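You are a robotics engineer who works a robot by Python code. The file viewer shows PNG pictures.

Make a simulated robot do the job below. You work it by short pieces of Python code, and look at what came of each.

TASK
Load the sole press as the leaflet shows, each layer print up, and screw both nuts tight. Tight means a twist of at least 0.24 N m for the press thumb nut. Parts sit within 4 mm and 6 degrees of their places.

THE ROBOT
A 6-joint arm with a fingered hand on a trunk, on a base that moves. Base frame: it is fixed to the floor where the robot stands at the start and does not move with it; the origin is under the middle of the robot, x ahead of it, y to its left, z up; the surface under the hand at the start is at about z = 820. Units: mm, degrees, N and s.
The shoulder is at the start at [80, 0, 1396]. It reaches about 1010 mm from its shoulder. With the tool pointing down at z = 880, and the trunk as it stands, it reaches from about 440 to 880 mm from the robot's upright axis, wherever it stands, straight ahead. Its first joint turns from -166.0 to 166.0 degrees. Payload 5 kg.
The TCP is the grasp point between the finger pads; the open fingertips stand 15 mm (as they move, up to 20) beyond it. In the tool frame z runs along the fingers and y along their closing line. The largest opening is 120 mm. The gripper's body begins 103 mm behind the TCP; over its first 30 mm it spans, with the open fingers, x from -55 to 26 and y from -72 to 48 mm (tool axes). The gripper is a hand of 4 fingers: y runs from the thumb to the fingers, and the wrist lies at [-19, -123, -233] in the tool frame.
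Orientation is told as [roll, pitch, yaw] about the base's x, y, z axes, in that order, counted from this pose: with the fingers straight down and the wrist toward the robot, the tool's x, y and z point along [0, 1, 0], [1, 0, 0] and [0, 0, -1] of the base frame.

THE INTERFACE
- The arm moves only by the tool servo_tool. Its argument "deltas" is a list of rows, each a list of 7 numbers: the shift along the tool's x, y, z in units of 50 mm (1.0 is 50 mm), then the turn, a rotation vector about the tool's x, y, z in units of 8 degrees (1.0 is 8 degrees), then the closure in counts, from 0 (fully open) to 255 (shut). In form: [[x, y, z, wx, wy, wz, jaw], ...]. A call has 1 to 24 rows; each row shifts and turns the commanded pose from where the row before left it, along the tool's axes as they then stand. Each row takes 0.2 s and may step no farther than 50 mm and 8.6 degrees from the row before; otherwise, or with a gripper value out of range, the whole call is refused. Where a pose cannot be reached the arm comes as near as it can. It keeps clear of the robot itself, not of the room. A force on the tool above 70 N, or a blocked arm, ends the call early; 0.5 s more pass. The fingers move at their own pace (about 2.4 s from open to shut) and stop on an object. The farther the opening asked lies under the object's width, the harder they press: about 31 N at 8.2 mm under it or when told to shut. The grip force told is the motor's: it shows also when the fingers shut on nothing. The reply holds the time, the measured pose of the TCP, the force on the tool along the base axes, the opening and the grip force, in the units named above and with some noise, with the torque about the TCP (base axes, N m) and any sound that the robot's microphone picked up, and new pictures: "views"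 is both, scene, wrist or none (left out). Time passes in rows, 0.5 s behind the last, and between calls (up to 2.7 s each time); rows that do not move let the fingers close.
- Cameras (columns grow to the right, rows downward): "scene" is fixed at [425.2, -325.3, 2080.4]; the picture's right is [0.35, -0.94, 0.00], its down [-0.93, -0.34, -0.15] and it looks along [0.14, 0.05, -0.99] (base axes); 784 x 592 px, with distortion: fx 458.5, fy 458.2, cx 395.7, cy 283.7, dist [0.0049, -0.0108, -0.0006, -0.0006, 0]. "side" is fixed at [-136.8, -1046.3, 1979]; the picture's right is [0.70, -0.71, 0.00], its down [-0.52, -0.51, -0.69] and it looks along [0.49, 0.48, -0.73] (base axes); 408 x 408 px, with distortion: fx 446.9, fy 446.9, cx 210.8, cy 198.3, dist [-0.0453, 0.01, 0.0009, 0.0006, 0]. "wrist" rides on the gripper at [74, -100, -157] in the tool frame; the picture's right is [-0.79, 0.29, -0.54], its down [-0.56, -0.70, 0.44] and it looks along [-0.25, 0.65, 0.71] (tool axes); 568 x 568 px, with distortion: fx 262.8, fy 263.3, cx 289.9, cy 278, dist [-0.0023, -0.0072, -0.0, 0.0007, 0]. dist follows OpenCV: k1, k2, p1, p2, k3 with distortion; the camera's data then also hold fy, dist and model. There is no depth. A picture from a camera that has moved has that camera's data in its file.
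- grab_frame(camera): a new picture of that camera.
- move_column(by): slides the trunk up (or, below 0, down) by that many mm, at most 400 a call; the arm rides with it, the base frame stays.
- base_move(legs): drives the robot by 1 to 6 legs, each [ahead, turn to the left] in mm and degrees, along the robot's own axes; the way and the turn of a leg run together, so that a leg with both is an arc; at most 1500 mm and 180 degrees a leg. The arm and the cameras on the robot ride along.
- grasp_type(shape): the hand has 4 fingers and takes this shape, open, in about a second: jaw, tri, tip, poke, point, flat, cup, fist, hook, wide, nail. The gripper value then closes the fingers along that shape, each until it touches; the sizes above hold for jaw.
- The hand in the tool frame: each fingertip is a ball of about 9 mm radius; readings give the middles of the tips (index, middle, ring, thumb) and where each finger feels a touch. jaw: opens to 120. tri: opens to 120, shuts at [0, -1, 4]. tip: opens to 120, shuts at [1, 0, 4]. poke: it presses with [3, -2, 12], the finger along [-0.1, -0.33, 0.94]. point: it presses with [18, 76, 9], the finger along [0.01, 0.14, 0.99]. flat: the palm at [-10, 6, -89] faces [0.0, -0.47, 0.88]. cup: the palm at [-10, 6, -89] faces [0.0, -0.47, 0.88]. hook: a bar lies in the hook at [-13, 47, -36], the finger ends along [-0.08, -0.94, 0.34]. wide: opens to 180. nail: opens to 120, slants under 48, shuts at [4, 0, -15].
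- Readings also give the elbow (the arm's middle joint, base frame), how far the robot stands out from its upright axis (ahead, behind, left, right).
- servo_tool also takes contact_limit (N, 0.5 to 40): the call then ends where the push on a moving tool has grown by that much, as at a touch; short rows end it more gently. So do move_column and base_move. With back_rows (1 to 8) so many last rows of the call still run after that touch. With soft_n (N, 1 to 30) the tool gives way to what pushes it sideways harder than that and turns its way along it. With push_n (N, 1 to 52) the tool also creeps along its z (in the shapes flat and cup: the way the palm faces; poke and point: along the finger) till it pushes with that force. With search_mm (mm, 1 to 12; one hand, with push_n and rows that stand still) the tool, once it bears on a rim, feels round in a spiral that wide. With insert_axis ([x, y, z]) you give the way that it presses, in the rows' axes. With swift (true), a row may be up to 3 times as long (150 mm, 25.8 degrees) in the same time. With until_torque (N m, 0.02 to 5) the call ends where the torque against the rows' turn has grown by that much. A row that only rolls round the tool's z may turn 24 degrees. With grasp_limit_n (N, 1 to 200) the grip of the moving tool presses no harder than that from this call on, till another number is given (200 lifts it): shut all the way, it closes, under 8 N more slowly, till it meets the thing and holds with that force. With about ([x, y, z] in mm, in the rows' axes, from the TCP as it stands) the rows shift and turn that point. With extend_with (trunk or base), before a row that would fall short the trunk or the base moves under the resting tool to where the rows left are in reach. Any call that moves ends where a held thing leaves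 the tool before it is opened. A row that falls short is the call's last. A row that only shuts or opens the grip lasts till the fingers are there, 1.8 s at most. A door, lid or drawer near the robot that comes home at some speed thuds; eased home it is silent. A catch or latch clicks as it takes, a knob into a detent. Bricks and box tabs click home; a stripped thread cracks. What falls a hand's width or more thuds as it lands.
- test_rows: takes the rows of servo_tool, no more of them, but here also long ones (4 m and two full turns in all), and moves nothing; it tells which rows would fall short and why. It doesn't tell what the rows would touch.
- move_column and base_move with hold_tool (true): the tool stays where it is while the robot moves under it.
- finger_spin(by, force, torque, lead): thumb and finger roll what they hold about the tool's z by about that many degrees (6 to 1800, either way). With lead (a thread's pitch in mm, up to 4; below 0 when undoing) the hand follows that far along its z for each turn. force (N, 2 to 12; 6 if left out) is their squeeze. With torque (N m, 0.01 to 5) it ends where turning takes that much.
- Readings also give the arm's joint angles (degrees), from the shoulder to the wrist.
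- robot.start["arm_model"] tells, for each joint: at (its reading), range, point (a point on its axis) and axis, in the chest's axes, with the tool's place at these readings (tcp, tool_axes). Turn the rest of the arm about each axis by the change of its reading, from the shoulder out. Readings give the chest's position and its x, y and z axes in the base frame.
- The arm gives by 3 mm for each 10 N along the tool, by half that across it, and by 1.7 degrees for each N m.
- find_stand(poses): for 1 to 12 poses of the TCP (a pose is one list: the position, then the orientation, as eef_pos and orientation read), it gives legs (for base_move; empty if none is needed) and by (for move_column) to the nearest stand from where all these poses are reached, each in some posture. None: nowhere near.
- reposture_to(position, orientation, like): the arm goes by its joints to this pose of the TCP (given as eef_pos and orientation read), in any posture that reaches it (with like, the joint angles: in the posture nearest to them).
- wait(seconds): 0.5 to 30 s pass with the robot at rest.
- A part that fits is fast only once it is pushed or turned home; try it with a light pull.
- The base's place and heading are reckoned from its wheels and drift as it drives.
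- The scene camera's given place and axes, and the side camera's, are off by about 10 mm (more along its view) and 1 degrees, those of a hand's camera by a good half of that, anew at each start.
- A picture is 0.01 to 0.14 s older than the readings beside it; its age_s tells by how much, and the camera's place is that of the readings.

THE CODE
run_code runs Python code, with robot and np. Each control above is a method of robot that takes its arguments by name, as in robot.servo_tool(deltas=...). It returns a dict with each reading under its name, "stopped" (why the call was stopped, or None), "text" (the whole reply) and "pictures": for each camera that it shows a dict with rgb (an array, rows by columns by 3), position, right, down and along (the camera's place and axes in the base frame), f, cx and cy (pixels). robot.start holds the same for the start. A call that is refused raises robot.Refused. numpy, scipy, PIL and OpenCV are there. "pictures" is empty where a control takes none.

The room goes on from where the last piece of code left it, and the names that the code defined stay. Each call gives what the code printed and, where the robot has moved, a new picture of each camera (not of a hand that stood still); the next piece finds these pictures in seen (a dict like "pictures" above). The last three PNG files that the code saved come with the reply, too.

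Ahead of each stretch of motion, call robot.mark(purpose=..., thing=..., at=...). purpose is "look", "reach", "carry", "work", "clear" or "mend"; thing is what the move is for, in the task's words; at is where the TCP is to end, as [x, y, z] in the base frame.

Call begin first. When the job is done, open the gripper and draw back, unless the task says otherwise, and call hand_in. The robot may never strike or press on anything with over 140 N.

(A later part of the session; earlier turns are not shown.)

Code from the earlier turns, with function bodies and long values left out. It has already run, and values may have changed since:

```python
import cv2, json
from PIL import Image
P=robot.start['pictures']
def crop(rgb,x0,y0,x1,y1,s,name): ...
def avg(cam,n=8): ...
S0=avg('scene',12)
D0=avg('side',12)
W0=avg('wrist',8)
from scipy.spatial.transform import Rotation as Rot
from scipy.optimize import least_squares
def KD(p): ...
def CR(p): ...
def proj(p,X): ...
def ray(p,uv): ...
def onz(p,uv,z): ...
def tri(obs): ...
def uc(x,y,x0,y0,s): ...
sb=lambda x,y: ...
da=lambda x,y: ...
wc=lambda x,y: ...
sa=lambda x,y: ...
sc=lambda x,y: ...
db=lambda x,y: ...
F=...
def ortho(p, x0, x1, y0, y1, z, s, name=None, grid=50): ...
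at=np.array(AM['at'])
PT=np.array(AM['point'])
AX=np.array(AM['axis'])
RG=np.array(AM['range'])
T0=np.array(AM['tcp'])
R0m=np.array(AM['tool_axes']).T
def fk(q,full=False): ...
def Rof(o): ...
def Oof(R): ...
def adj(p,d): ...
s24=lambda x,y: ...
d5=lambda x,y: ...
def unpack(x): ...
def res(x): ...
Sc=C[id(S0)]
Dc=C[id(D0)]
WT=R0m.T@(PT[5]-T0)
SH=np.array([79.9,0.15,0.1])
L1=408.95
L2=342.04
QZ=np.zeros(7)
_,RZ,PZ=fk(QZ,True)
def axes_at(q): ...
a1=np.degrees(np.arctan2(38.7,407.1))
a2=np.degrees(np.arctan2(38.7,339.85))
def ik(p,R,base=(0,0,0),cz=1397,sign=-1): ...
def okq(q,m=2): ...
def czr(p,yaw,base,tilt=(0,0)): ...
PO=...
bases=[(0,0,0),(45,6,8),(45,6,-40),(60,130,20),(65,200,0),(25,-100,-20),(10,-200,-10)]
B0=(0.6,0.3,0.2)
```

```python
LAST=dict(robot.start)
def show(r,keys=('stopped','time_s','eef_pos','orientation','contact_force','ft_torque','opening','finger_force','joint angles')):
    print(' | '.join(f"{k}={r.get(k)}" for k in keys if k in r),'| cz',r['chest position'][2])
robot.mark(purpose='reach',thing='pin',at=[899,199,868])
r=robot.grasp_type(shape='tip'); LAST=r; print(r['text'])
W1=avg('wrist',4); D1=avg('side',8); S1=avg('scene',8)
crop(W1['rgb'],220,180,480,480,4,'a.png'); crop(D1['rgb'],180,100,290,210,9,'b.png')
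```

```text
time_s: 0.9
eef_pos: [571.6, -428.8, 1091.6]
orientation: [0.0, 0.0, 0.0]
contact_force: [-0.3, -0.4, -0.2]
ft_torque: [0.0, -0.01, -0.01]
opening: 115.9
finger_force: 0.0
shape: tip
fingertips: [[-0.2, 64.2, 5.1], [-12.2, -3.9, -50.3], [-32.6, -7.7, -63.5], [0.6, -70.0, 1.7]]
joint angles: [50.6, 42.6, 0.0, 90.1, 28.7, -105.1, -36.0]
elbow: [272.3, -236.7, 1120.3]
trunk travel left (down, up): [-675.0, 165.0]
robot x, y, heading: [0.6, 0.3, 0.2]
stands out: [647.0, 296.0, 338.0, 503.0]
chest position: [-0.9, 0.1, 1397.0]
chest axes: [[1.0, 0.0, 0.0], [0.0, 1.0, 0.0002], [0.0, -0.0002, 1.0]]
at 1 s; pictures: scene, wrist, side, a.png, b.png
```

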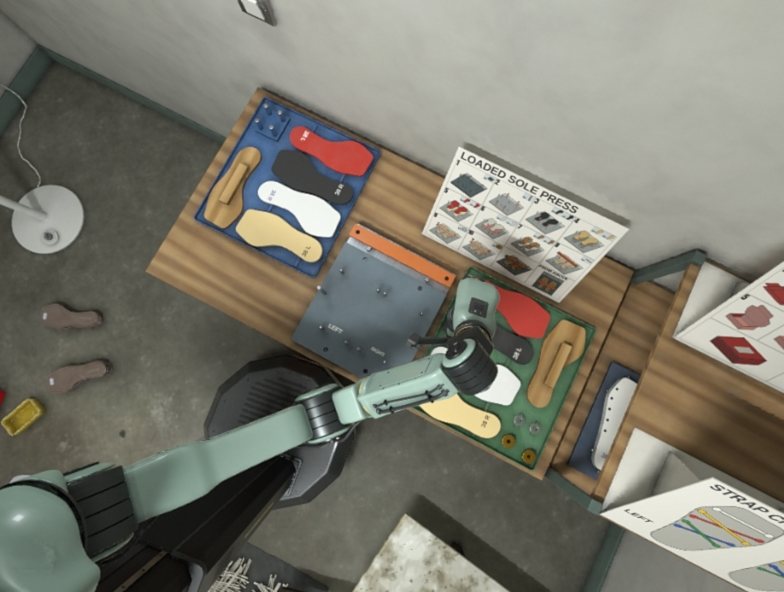

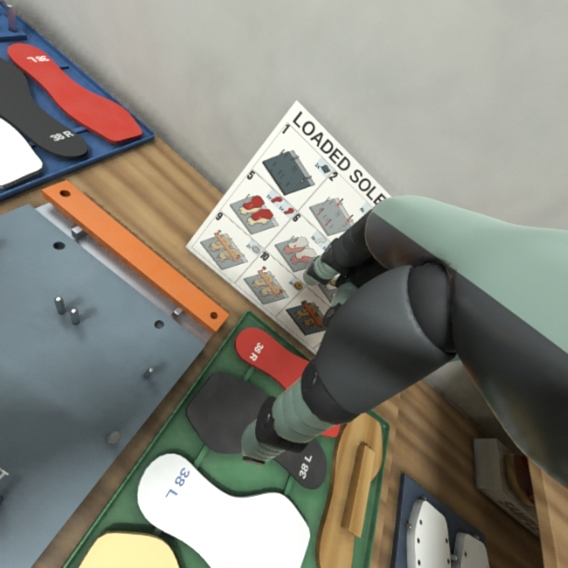

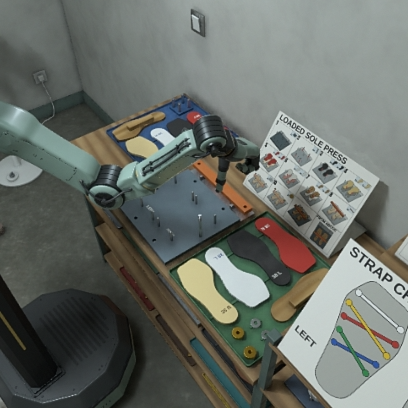

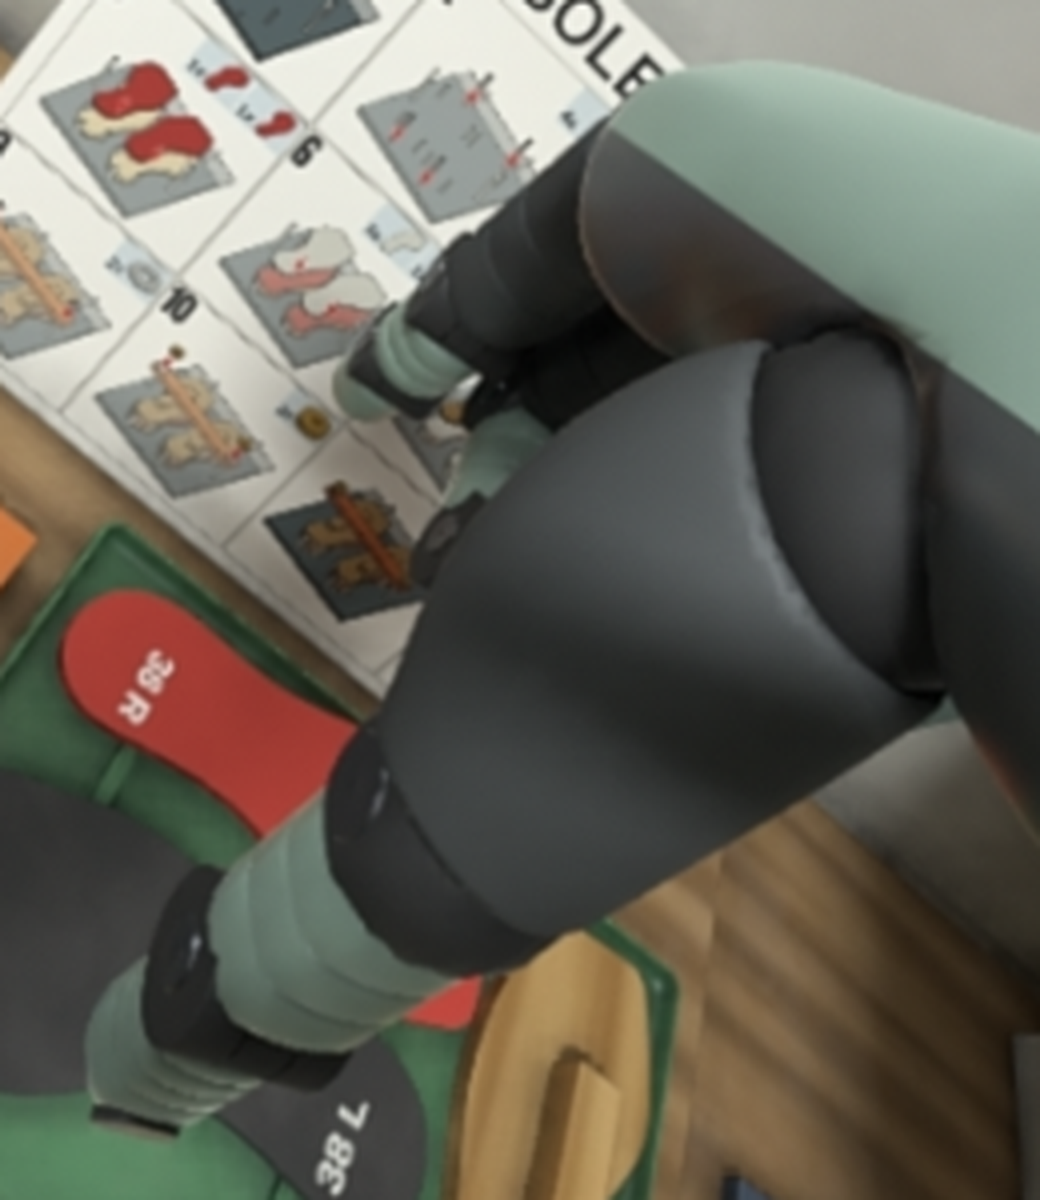

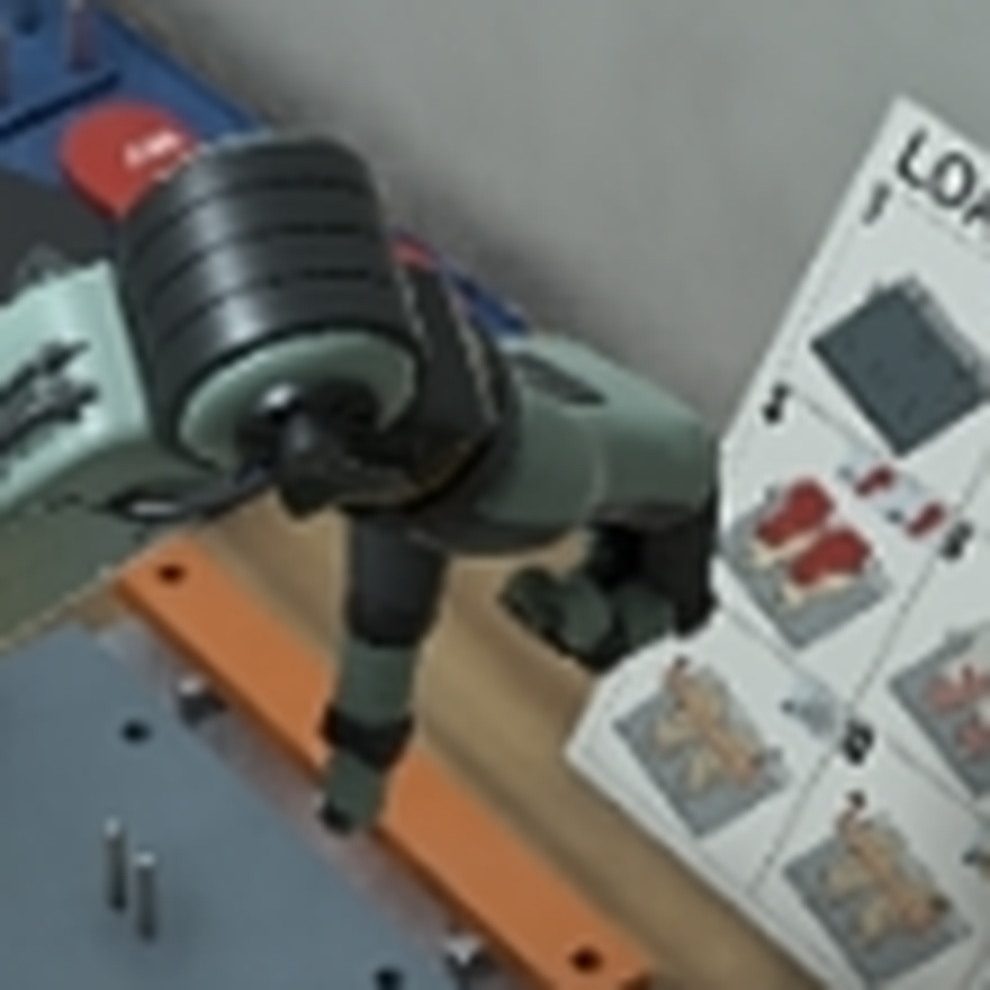

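```python
from scipy.spatial.transform import Slerp
from scipy.interpolate import PchipInterpolator
def RY(yaw,tilt=0,pitch=0): return Rof([0,0,yaw])@Rot.from_rotvec([0,np.radians(tilt),0]).as_matrix()@Rot.from_rotvec([np.radians(pitch),0,0]).as_matrix()
def meas(r=None):
    r=r or LAST; return np.array(r['eef_pos'],float),Rof(r['orientation'])
CMD=[*meas(),0.]
def torows(p0,R0,poses):
    rows=[]
    for p,R,j in poses:
        rows.append([*(R0.T@(p-p0)/50),*(np.degrees(Rot.from_matrix(R0.T@R).as_rotvec())/8),float(j)]); p0,R0=p,R
    return [[float(v) for v in r] for r in rows]
def plan(wps,v=42,w=7.5,start=None,ease=True):
    # wps: list of (pos,R,jaw); smooth path through them
    s=start or CMD; W=[(np.array(s[0],float),s[1],s[2])]+[(np.array(p,float),R,j) for p,R,j in wps]
    seg=[max(np.linalg.norm(b[0]-a[0])/v,np.degrees(Rot.from_matrix(a[1].T@b[1]).magnitude())/w,1e-3) for a,b in zip(W,W[1:])]
    t=np.r_[0,np.cumsum(seg)]; fp=PchipInterpolator(t,np.array([a[0] for a in W])); sl=Slerp(t,Rot.from_matrix([a[1] for a in W]))
    tt=np.linspace(0,t[-1],400); pp=fp(tt); rr=sl(tt)
    ds=np.maximum(np.linalg.norm(np.diff(pp,axis=0),axis=1)/v,np.degrees((rr[:-1].inv()*rr[1:]).magnitude())/w)+1e-9; S=np.r_[0,np.cumsum(ds)]
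    if ease and S[-1]>1.5:
        n=int(np.ceil(S[-1]+1.1)); wt=np.ones(n); wt[0]=.55; wt[-1]=.35
    else: n=max(1,int(np.ceil(S[-1]-1e-6))); wt=np.ones(n)
    tk=np.clip(np.interp(np.cumsum(wt)/wt.sum()*S[-1],S,tt),0,t[-1])
    jj=[W[min(len(W)-1,max(1,int(np.searchsorted(t,x-1e-9))))][2] for x in tk]
    return [(fp(x),sl(x).as_matrix(),j) for x,j in zip(tk,jj)]
def chk(poses,cz=None):
    cz=cz or LAST['chest position'][2]; b=LAST['robot x, y, heading']; Q=[ik(p,R,b,cz) for p,R,j in poses]
    if any(q is None for q in Q): print('unreachable rows',[i for i,q in enumerate(Q) if q is None]); Q=[q for q in Q if q is not None]
    if Q: print(len(poses),'rows; q min',np.round(np.min(Q,0)),'max',np.round(np.max(Q,0)))
def run(poses,quiet=False,**kw):
    global LAST,CMD
    rows=torows(CMD[0],CMD[1],poses)
    for i in range(0,len(rows),24):
        r=robot.servo_tool(deltas=rows[i:i+24],**kw); LAST=r
        if r['stopped']: break
    if r['stopped'] or 'push_n' in kw or 'soft_n' in kw: CMD=[*meas(),poses[-1][2]]
    else: CMD=list(poses[-1])
    if not quiet:
        show(r); p,R=meas(); print('  err',p-poses[-1][0],np.degrees(Rot.from_matrix(R@poses[-1][1].T).as_rotvec()))
    return r
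p_,R_=meas(robot.start)
CT=R_.T@(P['wrist']['position']-p_); CRt=CR(P['wrist'])@R_
print(CT,CRt)
def wcam(p,R,rgb=None,d=None):
    q=dict(P['wrist']); ct,cr=CT,CRt
    if d is not None: ct=CT+d[:3]; cr=CRt@Rot.from_rotvec(np.radians(d[3:6])).as_matrix().T
    q['position']=p+R@ct; q['right'],q['down'],q['along']=cr@R.T; q['rgb']=rgb; return q
g=W1['rgb'].copy()
HM=np.zeros((568,568),np.uint8); cv2.fillPoly(HM,[np.array([[568,230],[410,195],[370,208],[302,277],[322,290],[322,340],[300,378],[255,400],[240,452],[265,464],[350,420],[455,355],[490,420],[568,488]])],1)
def preview(p,R,z=835):
    c=wcam(np.array(p,float),R); uv=np.stack(np.meshgrid(np.arange(0,568,2),np.arange(0,568,2)),-1).astype(float)
    X=onz(c,uv,z); m=proj(Sc,X).astype(np.float32); im=cv2.remap(S0['rgb'],m[...,0],m[...,1],1); im[HM[::2,::2]>0]//=4; return cv2.resize(im,(426,426))
PW=plan([([740,-60,1010],RY(-20,16),195),([880,190,935],RY(-35,30),195)]); chk(PW,1360)
Image.fromarray(np.vstack([np.hstack([preview(*PW[i][:2]) for i in k]) for k in ([4,6,8],[11,14,-1])])).save('a.png')
for i in (4,6,8,11,14): print(PW[i][0],Oof(PW[i][1]))
```

```text
[  73.1 -100.5 -157.2] [[-0.79  0.29 -0.54]
 [-0.56 -0.7   0.44]
 [-0.25  0.65  0.71]]
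19 rows; q min [ -13.   31.    0.   62.  -13. -109.  -31.] max [ 49.  44.   0. 105.  29. -59.  61.]
[ 641.29 -265.54 1059.1 ] [ 6.96 -0.69 -8.7 ]
[ 673.87 -194.98 1043.19] [ 10.04  -0.66 -12.55]
[ 707.5  -125.11 1026.43] [ 13.12  -0.41 -16.39]
[759.82 -21.6  999.82] [ 18.1   -0.23 -22.25]
[815.13  79.6  970.5 ] [ 23.73  -0.45 -28.29]
at 1 s; pictures: a.png
```

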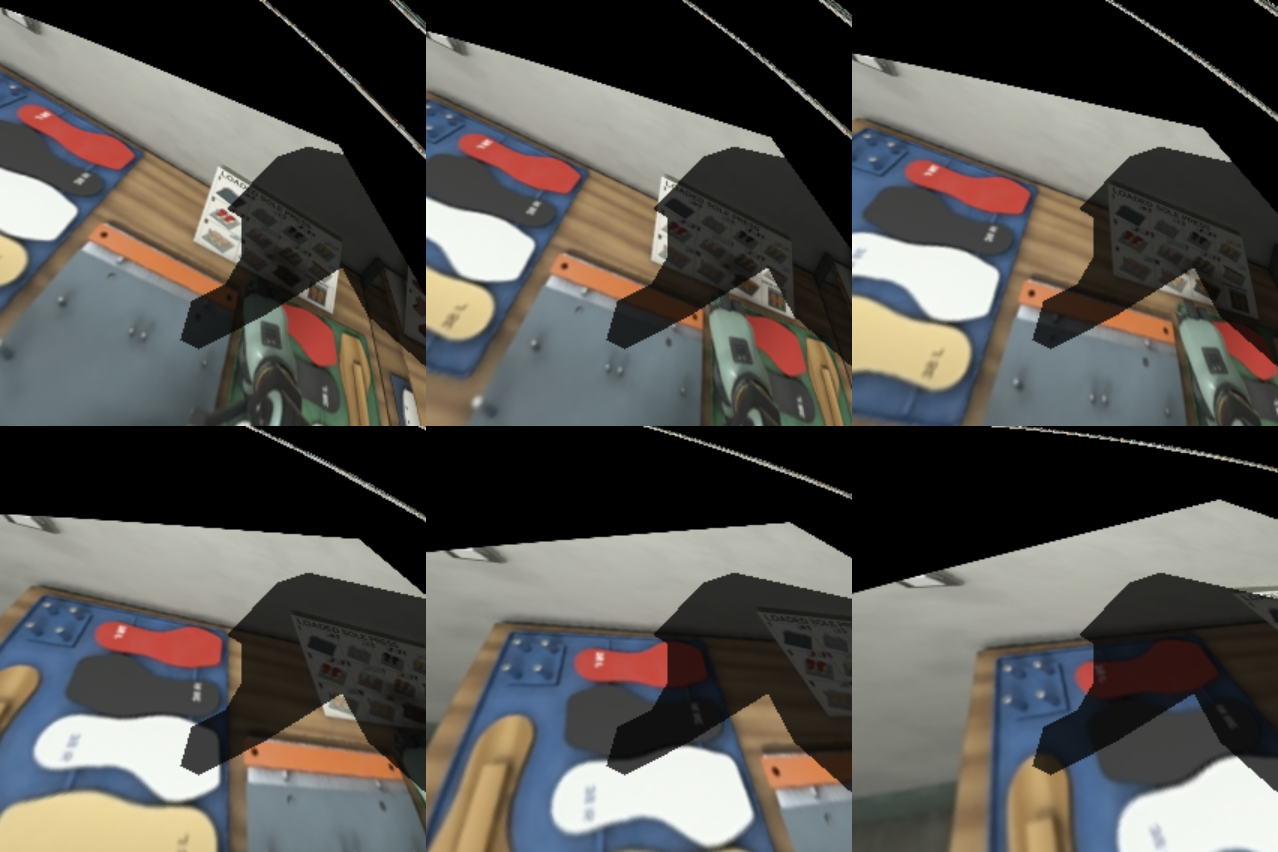

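```python
robot.mark(purpose='reach',thing='pin',at=[899,199,868])
PW=plan([([760,-22,1005],RY(-22,18),198)])
r=run(PW)
VIEWS={}
def snap(name,n=4,fixed=False):
    fr=[robot.grab_frame(camera='wrist') for _ in range(n)]
    p=dict(fr[-1]['pictures']['wrist']); p['rgb']=np.clip(np.mean([f['pictures']['wrist']['rgb'].astype(np.float32) for f in fr],0)+.5,0,255).astype(np.uint8)
    for k in ('position','right','down','along'): p[k]=np.mean([f['pictures']['wrist'][k] for f in fr],0)
    src=[f for f in fr if 'eef_pos' in f] or [LAST]
    p['eef']=np.mean([f['eef_pos'] for f in src],0); p['R']=Rot.from_matrix([Rof(f['orientation']) for f in src]).mean().as_matrix(); p['tips']=np.mean([f['fingertips'] for f in src],0)
    VIEWS[name]=p
    if fixed: VIEWS[name+'S']=avg('scene',10); VIEWS[name+'D']=avg('side',10)
    return p
W2=snap('w2',5,True); print(robot.grab_frame(camera='wrist').keys())
print(W2['R'].T@(W2['position']-W2['eef']),W2['tips'])
crop(W2['rgb'],0,170,330,568,3.5,'a.png'); crop(W2['rgb'],290,330,568,568,4,'b.png'); crop(VIEWS['w2S']['rgb'],280,210,620,490,4,'c.png')
```

```text
stopped=None | time_s=3.8 | eef_pos=[759.2, -21.4, 1004.5] | orientation=[18.0, -0.1, -22.0] | contact_force=[0.6, -1.0, 0.9] | ft_torque=[0.01, 0.0, -0.01] | opening=25.3 | finger_force=0.1 | joint angles=[6.3, 29.2, 0.0, 95.3, 4.4, -84.0, 22.8] | cz 1397.0
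  err [-0.8  0.6 -0.5] [-0.04 -0.09 -0.  ]
dict_keys(['stopped', 'text', 'taken', 'pictures'])
[  74.32  -99.64 -157.31] [[  0.9  22.4   5. ]
 [-11.8  -3.9 -56.2]
 [-32.6  -7.7 -65.1]
 [  0.8 -23.5   4.3]]
at 4 s; pictures: scene, wrist, side, a.png, b.png, c.png
```

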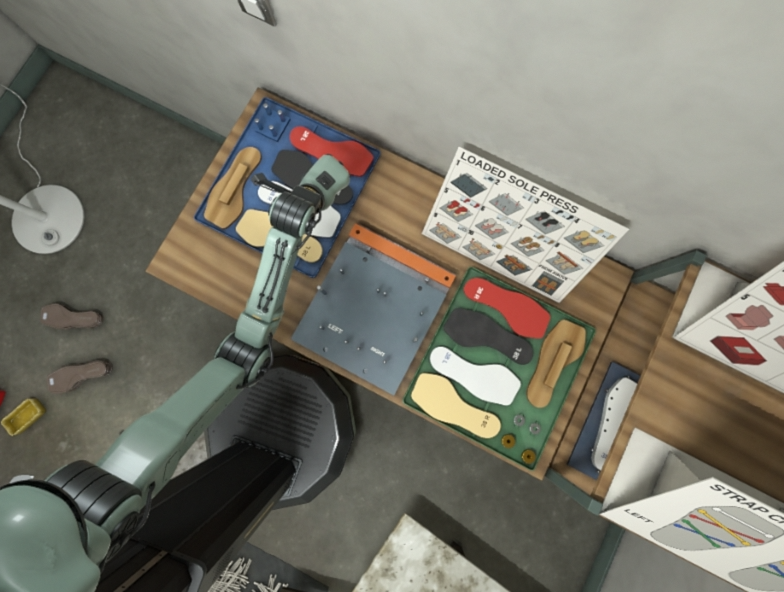

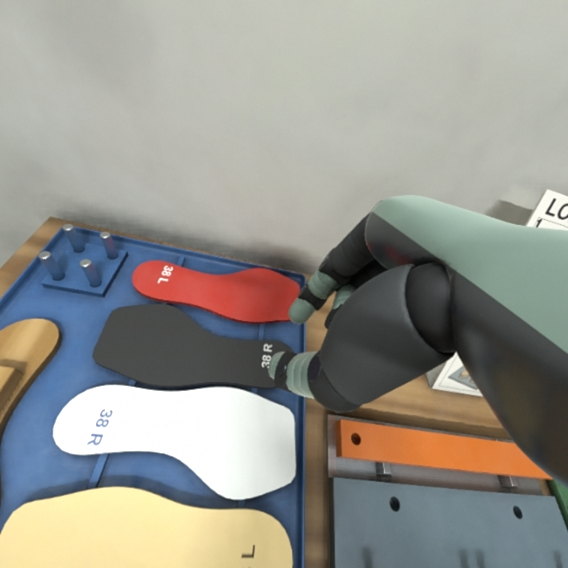

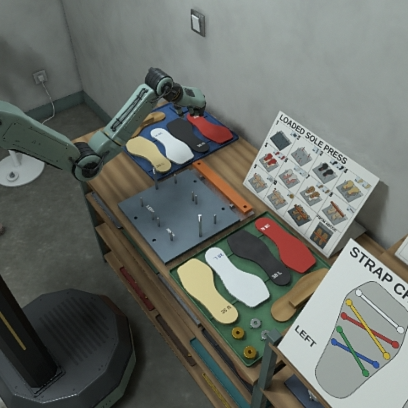

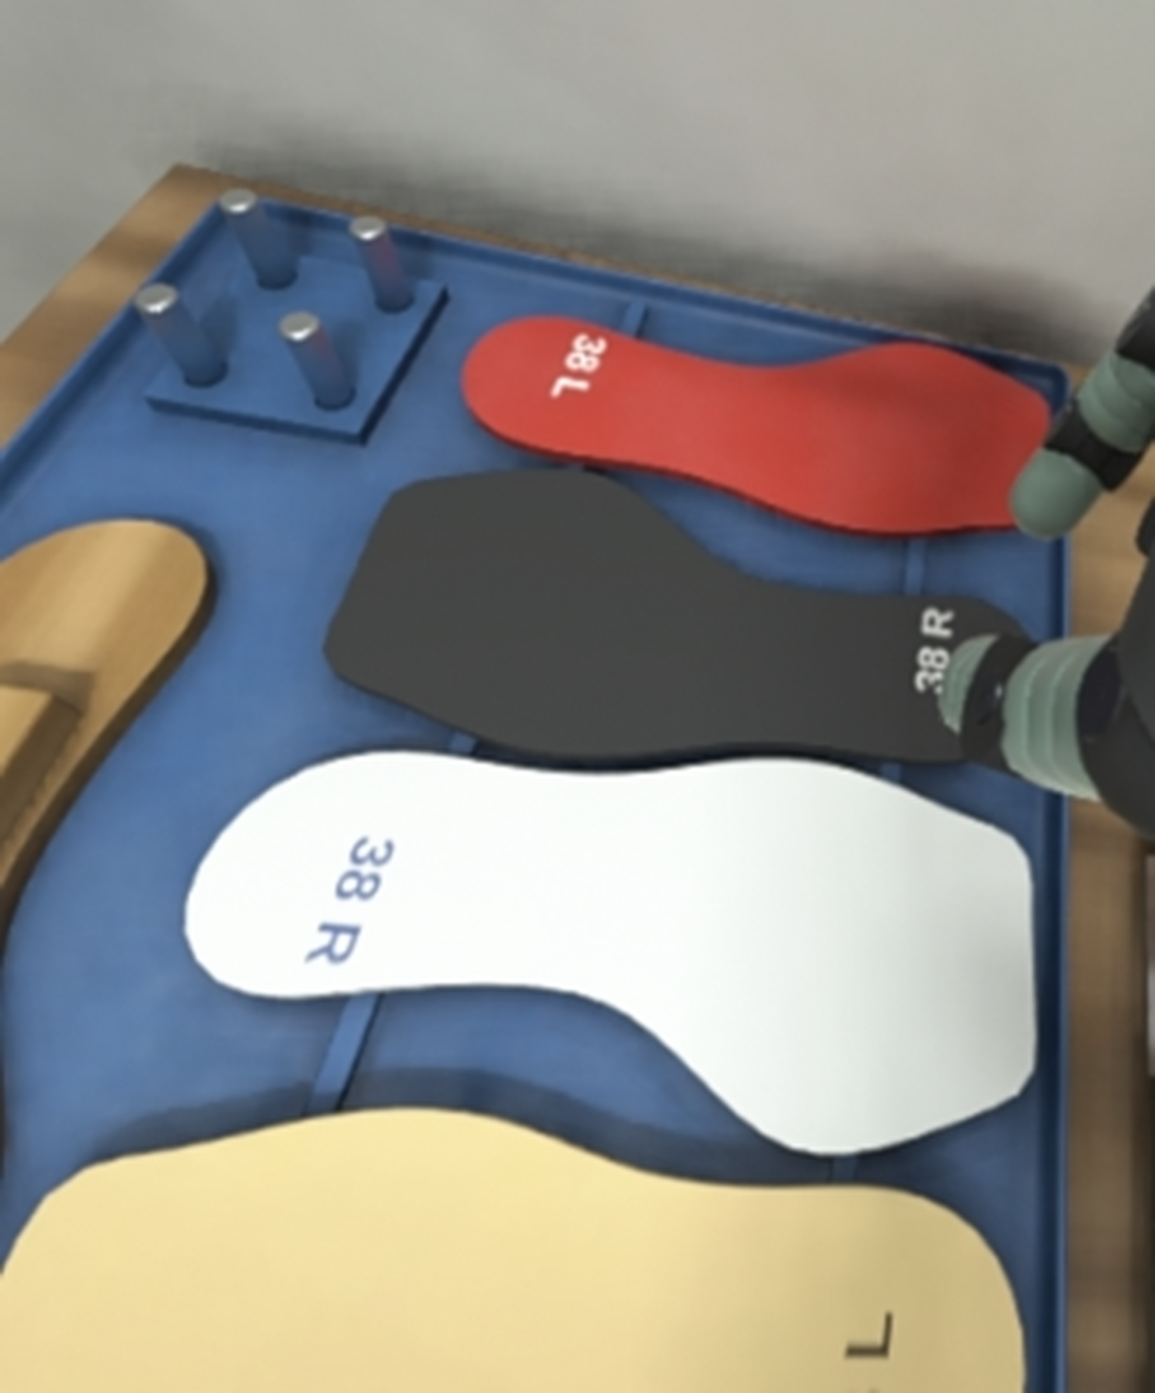

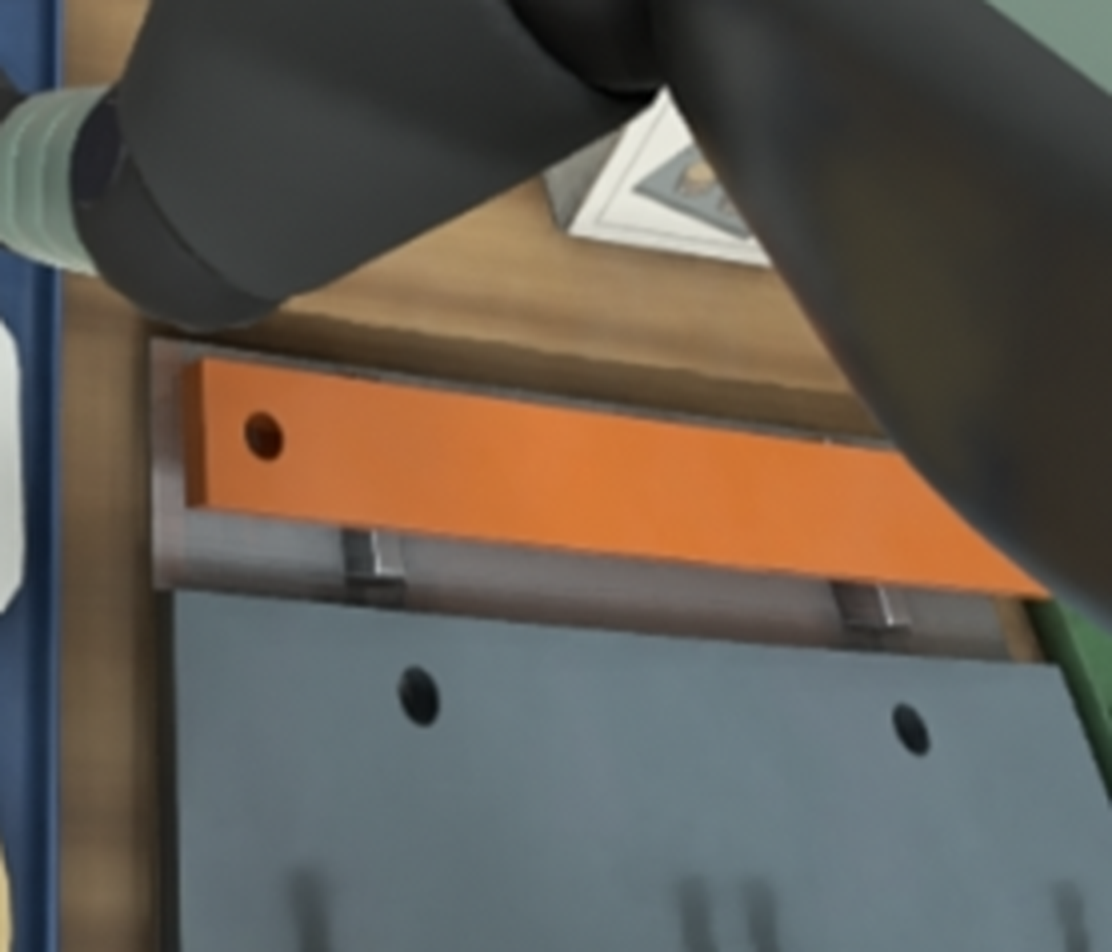

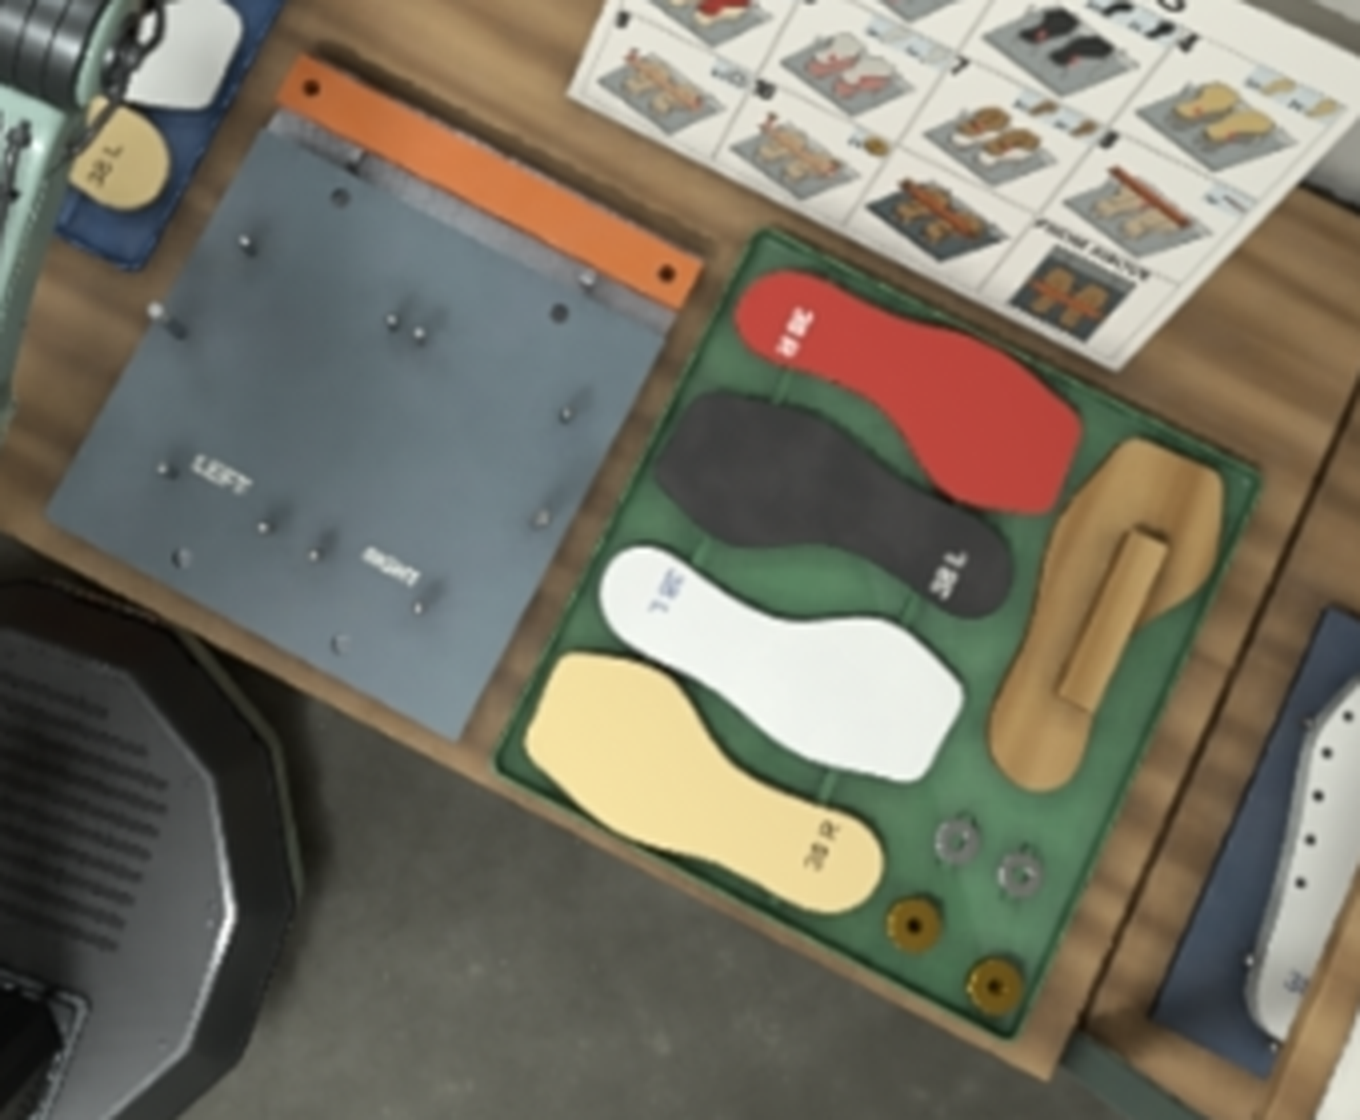

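```python
S2=VIEWS['w2S']; D2=VIEWS['w2D']
VIEWS['w0']=W0; W0['eef'],W0['R']=meas(robot.start); W0['tips']=np.array(robot.start['fingertips'])
OB={}
nm={id(S0):'S',id(D0):'D',id(W0):'w0'}
for k,o in F.items(): OB[k]={nm[id(p)]:uv for p,uv in o}
def add(view,f,**kw):
    for k,v in kw.items(): OB.setdefault(k,{})[view]=f(*v)
add('w2',lambda x,y:uc(x,y,0,170,3.5),pin1=(238,201),pin2=(368,228),pin3=(156,297),pin4=(299,324),blkFL=(148,397),blkFR=(362,432),blkBR=(444,283),tabBL=(178,164))
add('w2',lambda x,y:uc(x,y,290,330,4),hLT=(419,696),hRT=(911,729),barL=(264,436),leafBL=(569,233),plTL=(174,591),plTR=(1058,664),barTL=(204,358),barFL=(207,506))
add('w0',wc,plTL=(90,613),plTR=(617,1027),barTL=(201,541),barFL=(127,567),blkBR=(79,104))
add('S',lambda x,y:uc(x,y,280,210,4),plFL=(47,513),plFR=(459,741),studL=(156,310),studR=(543,518),gLo=(245,241),gHLo=(164,468),gHLi=(263,527),gHRi=(315,553),gHRo=(419,606),plTR=(665,341),plTL=(267,130))
add('S',s24,tabBL=(620,211))
crop(D2['rgb'],110,150,260,275,9,'a.png'); crop(S2['rgb'],285,215,465,400,7,'b.png')
def bundle(verbose=True):
    global CAM,XP,MD
    wv=sorted({v for o in OB.values() for v in o if v not in 'SD'})
    keys=[k for k in OB if len(OB[k])>=2 or any(k in g for g in PLANES)]
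    def cams(x):
        C={'S':adj(S0,x[0:6]),'D':adj(D0,x[6:12])}
        for i,v in enumerate(wv):
            M=CR(VIEWS[v]); e=x[18+6*i:24+6*i]; C[v]=adj(VIEWS[v],np.r_[M.T@x[12:15]+e[:3],M.T@x[15:18]+e[3:]])
        return C
    n0=18+6*len(wv)
    byv={v:[(i,OB[k][v]) for i,k in enumerate(keys) if v in OB[k]] for v in ['S','D']+wv}
    def res(x):
        C=cams(x); Xs=x[n0:].reshape(-1,3); X=dict(zip(keys,Xs))
        r=[x[0:3]/10,x[3:6]/.7,x[6:9]/10,x[9:12]/.7,x[12:15]/4,x[15:18]/.4,(x[18:n0].reshape(-1,6)/[.25,.25,.25,.04,.04,.04]).ravel()]
        for v,o in byv.items():
            if o: r.append(((proj(C[v],Xs[[i for i,_ in o]])-np.array([u for _,u in o]))/.3).ravel())
        for g in PLANES:
            z=np.array([X[k][2] for k in g if k in X]); r.append((z-z.mean())/.2)
        for v,i,uv in TIPOBS:
            if v in C: r.append((proj(C[v],VIEWS[v]['eef']+VIEWS[v]['R']@VIEWS[v]['tips'][i])-uv)/1.)
        return np.concatenate(r)
    C0={'S':Sc,'D':Dc,**VIEWS}
    X0=[XP[k] if k in XP else tri([(C0[v],uv) for v,uv in OB[k].items()])[0] if len(OB[k])>1 else onz(C0[list(OB[k])[0]],list(OB[k].values())[0],860) for k in keys]
    sol=least_squares(res,np.r_[np.zeros(n0),np.ravel(X0)],loss='soft_l1'); CAM=cams(sol.x); XP=dict(zip(keys,sol.x[n0:].reshape(-1,3))); MD=sol.x[12:18]
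    cov=np.linalg.inv(sol.jac.T@sol.jac); sd=np.sqrt(np.diag(cov))
    print('cost',round(sol.cost,1),'\n',sol.x[:18].reshape(3,6),'sd mount',sd[12:18])
    for i,k in enumerate(keys):
        e={v:np.round(proj(CAM[v],XP[k])-uv,1).tolist() for v,uv in OB[k].items()}
        bad={v:a for v,a in e.items() if np.hypot(*a)>.6}
        if verbose is True or bad or (verbose and k in verbose): print(k,XP[k],'sd',np.round(sd[n0+3*i:n0+3*i+3],1),len(e),bad or '')
def wc_(p):
    M=CR(p); return adj(p,np.r_[M.T@MD[:3],M.T@MD[3:]])
PLANES=[['hLT','hRT','hLH','hRH','plTL','plTR','plFL','plFR'],['barL','barR','barTL','barFL'],['gLi','gRi','gRo','gLo','gHLo','gHLi','gHRi','gHRo'],['pin1','pin2','pin3','pin4'],['nut1','nut2'],['leafTL','leafTR'],['leafBL','leafBR'],['studL','studR'],['blkFL','blkFR','blkBR']]
TIPOBS=[]; XP={}
bundle()
def tipdraw(v,name,box=(230,250,400,480),s=6):
    c=wc_(v); im=np.array(crop(v['rgb'],*box,s,name))
    for t in v['tips']:
        X=v['eef']+v['R']@t; uv=proj(c,X); rad=9*c['f']/((X-c['position'])@c['along'])
        cv2.circle(im,tuple(int(round(a)) for a in (uv-box[:2]+.5)*s-.5),int(rad*s),(255,255,0),1)
    Image.fromarray(im).save(name)
tipdraw(W2,'c.png',(250,260,370,420),7)
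```

```text
cost 30.3 
 [[ -1.12  -6.69 -13.23  -0.31  -0.02  -0.94]
 [ -3.03   3.71   0.42   0.34  -0.03   0.28]
 [  3.39   0.66  -0.21  -0.22  -0.51   0.07]] sd mount [3.66 3.25 3.65 0.2  0.16 0.17]
hLT [ 640.09 -172.82  847.09] sd [3.2 3.4 4.9] 4 
hRT [ 615.11 -338.67  846.98] sd [3.1 3.3 4.9] 4 
hLH [ 377.82 -158.29  847.04] sd [3.8 4.1 4.9] 2 
hRH [ 360.14 -275.8   847.05] sd [3.8 4.  4.9] 2 
barL [ 701.15 -130.62  867.6 ] sd [3.1 3.3 4.9] 4 
barR [ 660.54 -397.09  867.6 ] sd [3.1 3.2 4.9] 3 
gLi [ 568.53 -237.69  890.11] sd [3.3 3.4 5. ] 3 
gRi [ 565.42 -257.52  890.09] sd [3.3 3.4 5. ] 3 
gRo [ 548.05 -364.88  890.1 ] sd [3.2 3.4 5. ] 3 
studR [ 476.62 -369.91  949.27] sd [3.3 3.5 4.9] 3 
pin1 [949.87 231.55 883.05] sd [3.7 4.1 5.3] 3 
pin2 [944.87 187.07 883.02] sd [3.6 3.8 5.3] 4 
pin3 [901.22 237.48 883.03] sd [3.6 4.2 5.3] 3 
pin4 [896.06 193.2  883.04] sd [3.5 3.9 5.3] 3 
nut1 [ 315.89 -683.33  843.04] sd [3.9 4.3 5.5] 2 
nut2 [ 297.45 -743.18  843.04] sd [4.  4.5 5.5] 2 
wash1 [ 374.79 -695.94  836.33] sd [3.7 4.2 5.5] 2 
grC1 [ 269.78 -763.56  834.03] sd [4.1 4.6 5.7] 2 
leafBL [ 764.51 -294.27  831.17] sd [2.9 3.  5.1] 4 
leafTL [ 911.06 -314.89 1091.82] sd [3.1 2.5 4.5] 3 
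leafTR [ 854.29 -729.02 1091.81] sd [3.3 3.  4.5] 2 
leafBR [ 707.59 -709.42  831.13] sd [3.1 3.5 5.1] 2 
blueBR [ 946.85 -104.25  841.96] sd [3.3 3.1 5.8] 2 
lampsw [ 403.51 1287.33   70.81] sd [ 7.6 15.6 13.2] 2 
blkFL [886.82 248.99 843.05] sd [3.6 4.4 5.5] 1 
blkFR [879.46 178.4  843.05] sd [3.5 3.9 5.5] 1 
blkBR [955.68 171.51 843.05] sd [3.6 3.8 5.5] 2 
tabBL [1018.64  297.94  828.56] sd [4.5 4.8 6.1] 2 
plTL [ 668.41 -106.67  846.99] sd [3.2 3.4 4.9] 3 {'w2': [0.6, -0.2], 'S': [-0.9, -0.6]}
plTR [ 623.11 -411.3   847.11] sd [3.  3.4 4.9] 3 {'w0': [0.0, 1.8], 'S': [0.0, -0.9]}
barTL [ 721.03 -116.25  867.59] sd [3.1 3.2 4.9] 2 
barFL [ 686.35 -110.18  867.61] sd [3.2 3.3 4.9] 2 {'w0': [-0.7, 0.3]}
plFL [375.63 -63.68 847.04] sd [4.  4.3 4.9] 1 
plFR [ 327.71 -369.19  847.04] sd [3.9 4.1 4.9] 1 
studL [ 517.71 -103.75  949.27] sd [3.5 3.8 4.9] 1 
gLo [ 584.55 -130.    890.1 ] sd [3.4 3.7 5. ] 1 
gHLo [ 428.91 -133.05  890.1 ] sd [3.7 4.  5. ] 1 
gHLi [ 414.9  -205.78  890.1 ] sd [3.7 3.9 5. ] 1 
gHRi [ 410.53 -242.63  890.1 ] sd [3.7 3.9 5. ] 1 
gHRo [ 401.27 -316.13  890.1 ] sd [3.7 3.8 5. ] 1
at 4 s; pictures: a.png, b.png, c.png
```

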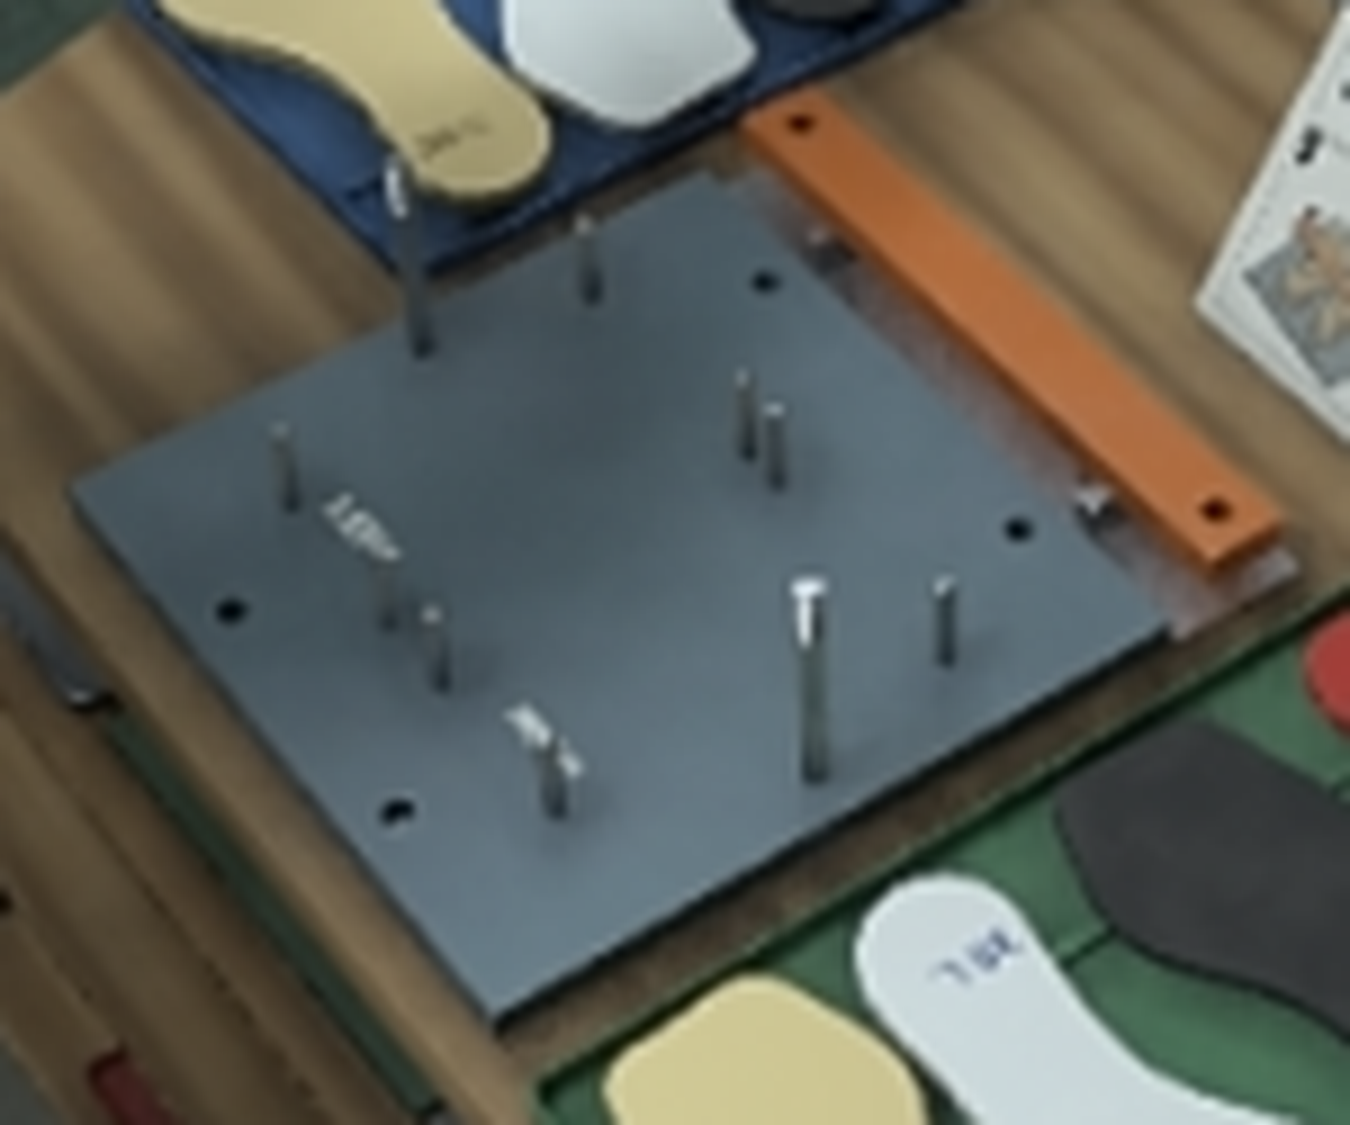

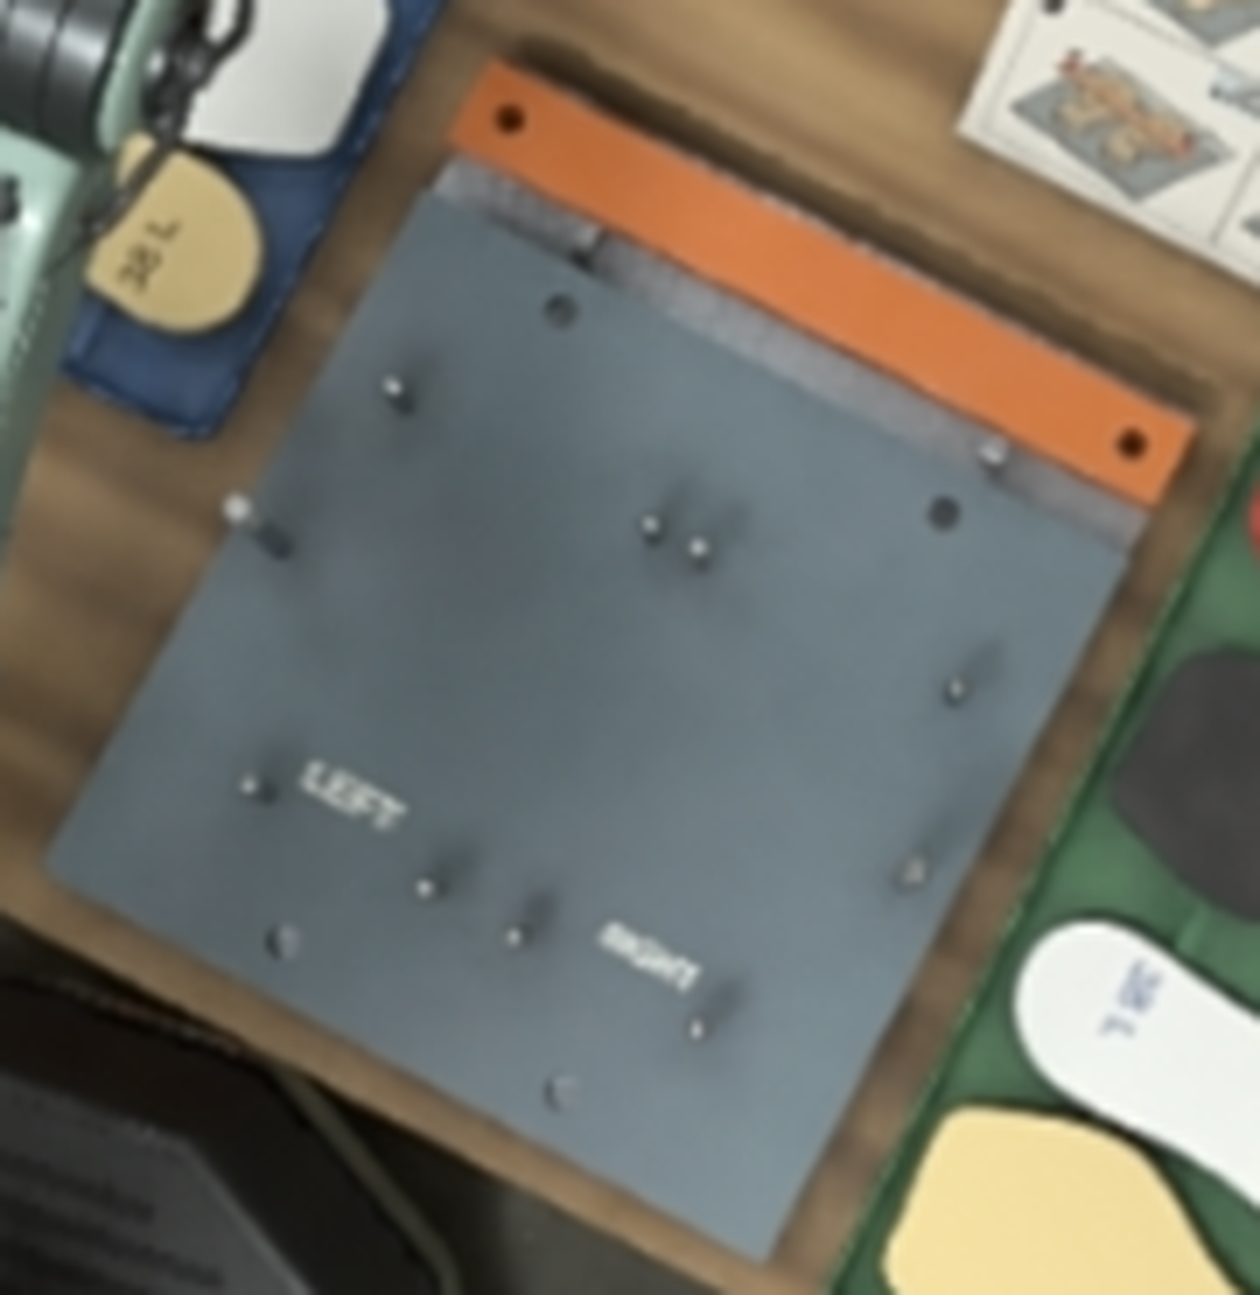

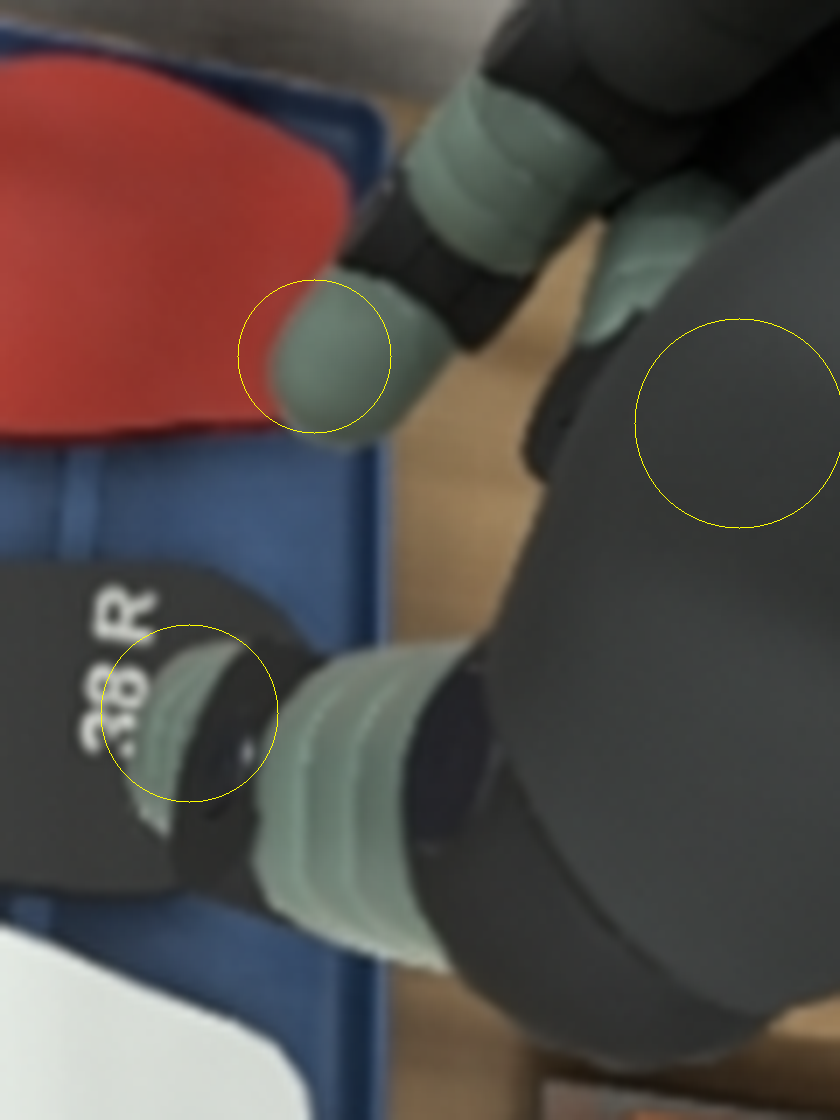

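```python
add('D',lambda x,y:uc(x,y,110,150,9),plFL=(70,484),plFR=(494,1015),plTL=(708,170),gLo=(585,225),gHLo=(281,434),gHRi=(432,612),hLH=(231,610),hRH=(397,811),hLT=(765,281),hRT=(1018,528))
add('S',lambda x,y:uc(x,y,285,215,7),hLH=(283,941),hRH=(560,1091),hLT=(560,310),hRT=(944,513),plFL=(46,867),plFR=(765,1262),studR=(913,872),studL=(237,508))
OB['plTR'].pop('w0'); OB['plTL'].pop('S')
TIPOBS=[('w2',0,uc(345,378,250,260,7)),('w2',3,uc(220,734,250,260,7))]
bundle(['hLT','hRH','pin4','pin1'])
W1['eef'],W1['R']=meas(robot.start); W1['tips']=np.array([[-0.2, 64.2, 5.1], [-12.2, -3.9, -50.3], [-32.6, -7.7, -63.5], [0.6, -70.0, 1.7]])
tipdraw(W2,'a.png',(250,260,370,420),6); tipdraw(W1,'b.png',(230,240,370,480),5); tipdraw(W0,'c.png',(280,230,380,320),9)
```

```text
cost 24.1 
 [[  1.5   -2.26 -12.48  -0.36   0.02  -1.07]
 [ -3.3    7.84  -0.6    0.37  -0.07   0.17]
 [ -0.34  -0.98   0.16  -0.09  -0.3    0.21]] sd mount [0.78 1.22 3.03 0.18 0.13 0.09]
hLT [ 642.25 -169.67  846.83] sd [1.5 1.3 3. ] 4 
hRH [ 362.25 -271.52  846.76] sd [1.7 1.8 3. ] 2 
pin1 [952.29 233.08 884.28] sd [2.1 1.7 3.7] 3 
pin4 [898.46 194.99 884.28] sd [1.9 1.6 3.7] 3 
plTR [ 624.2  -409.02  846.77] sd [1.7 1.7 3. ] 2 {'S': [0.2, -0.7]}
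barFL [ 688.67 -107.13  867.49] sd [1.5 1.2 3. ] 2 {'w0': [-0.8, 0.3]}
at 4 s; pictures: a.png, b.png, c.png
```

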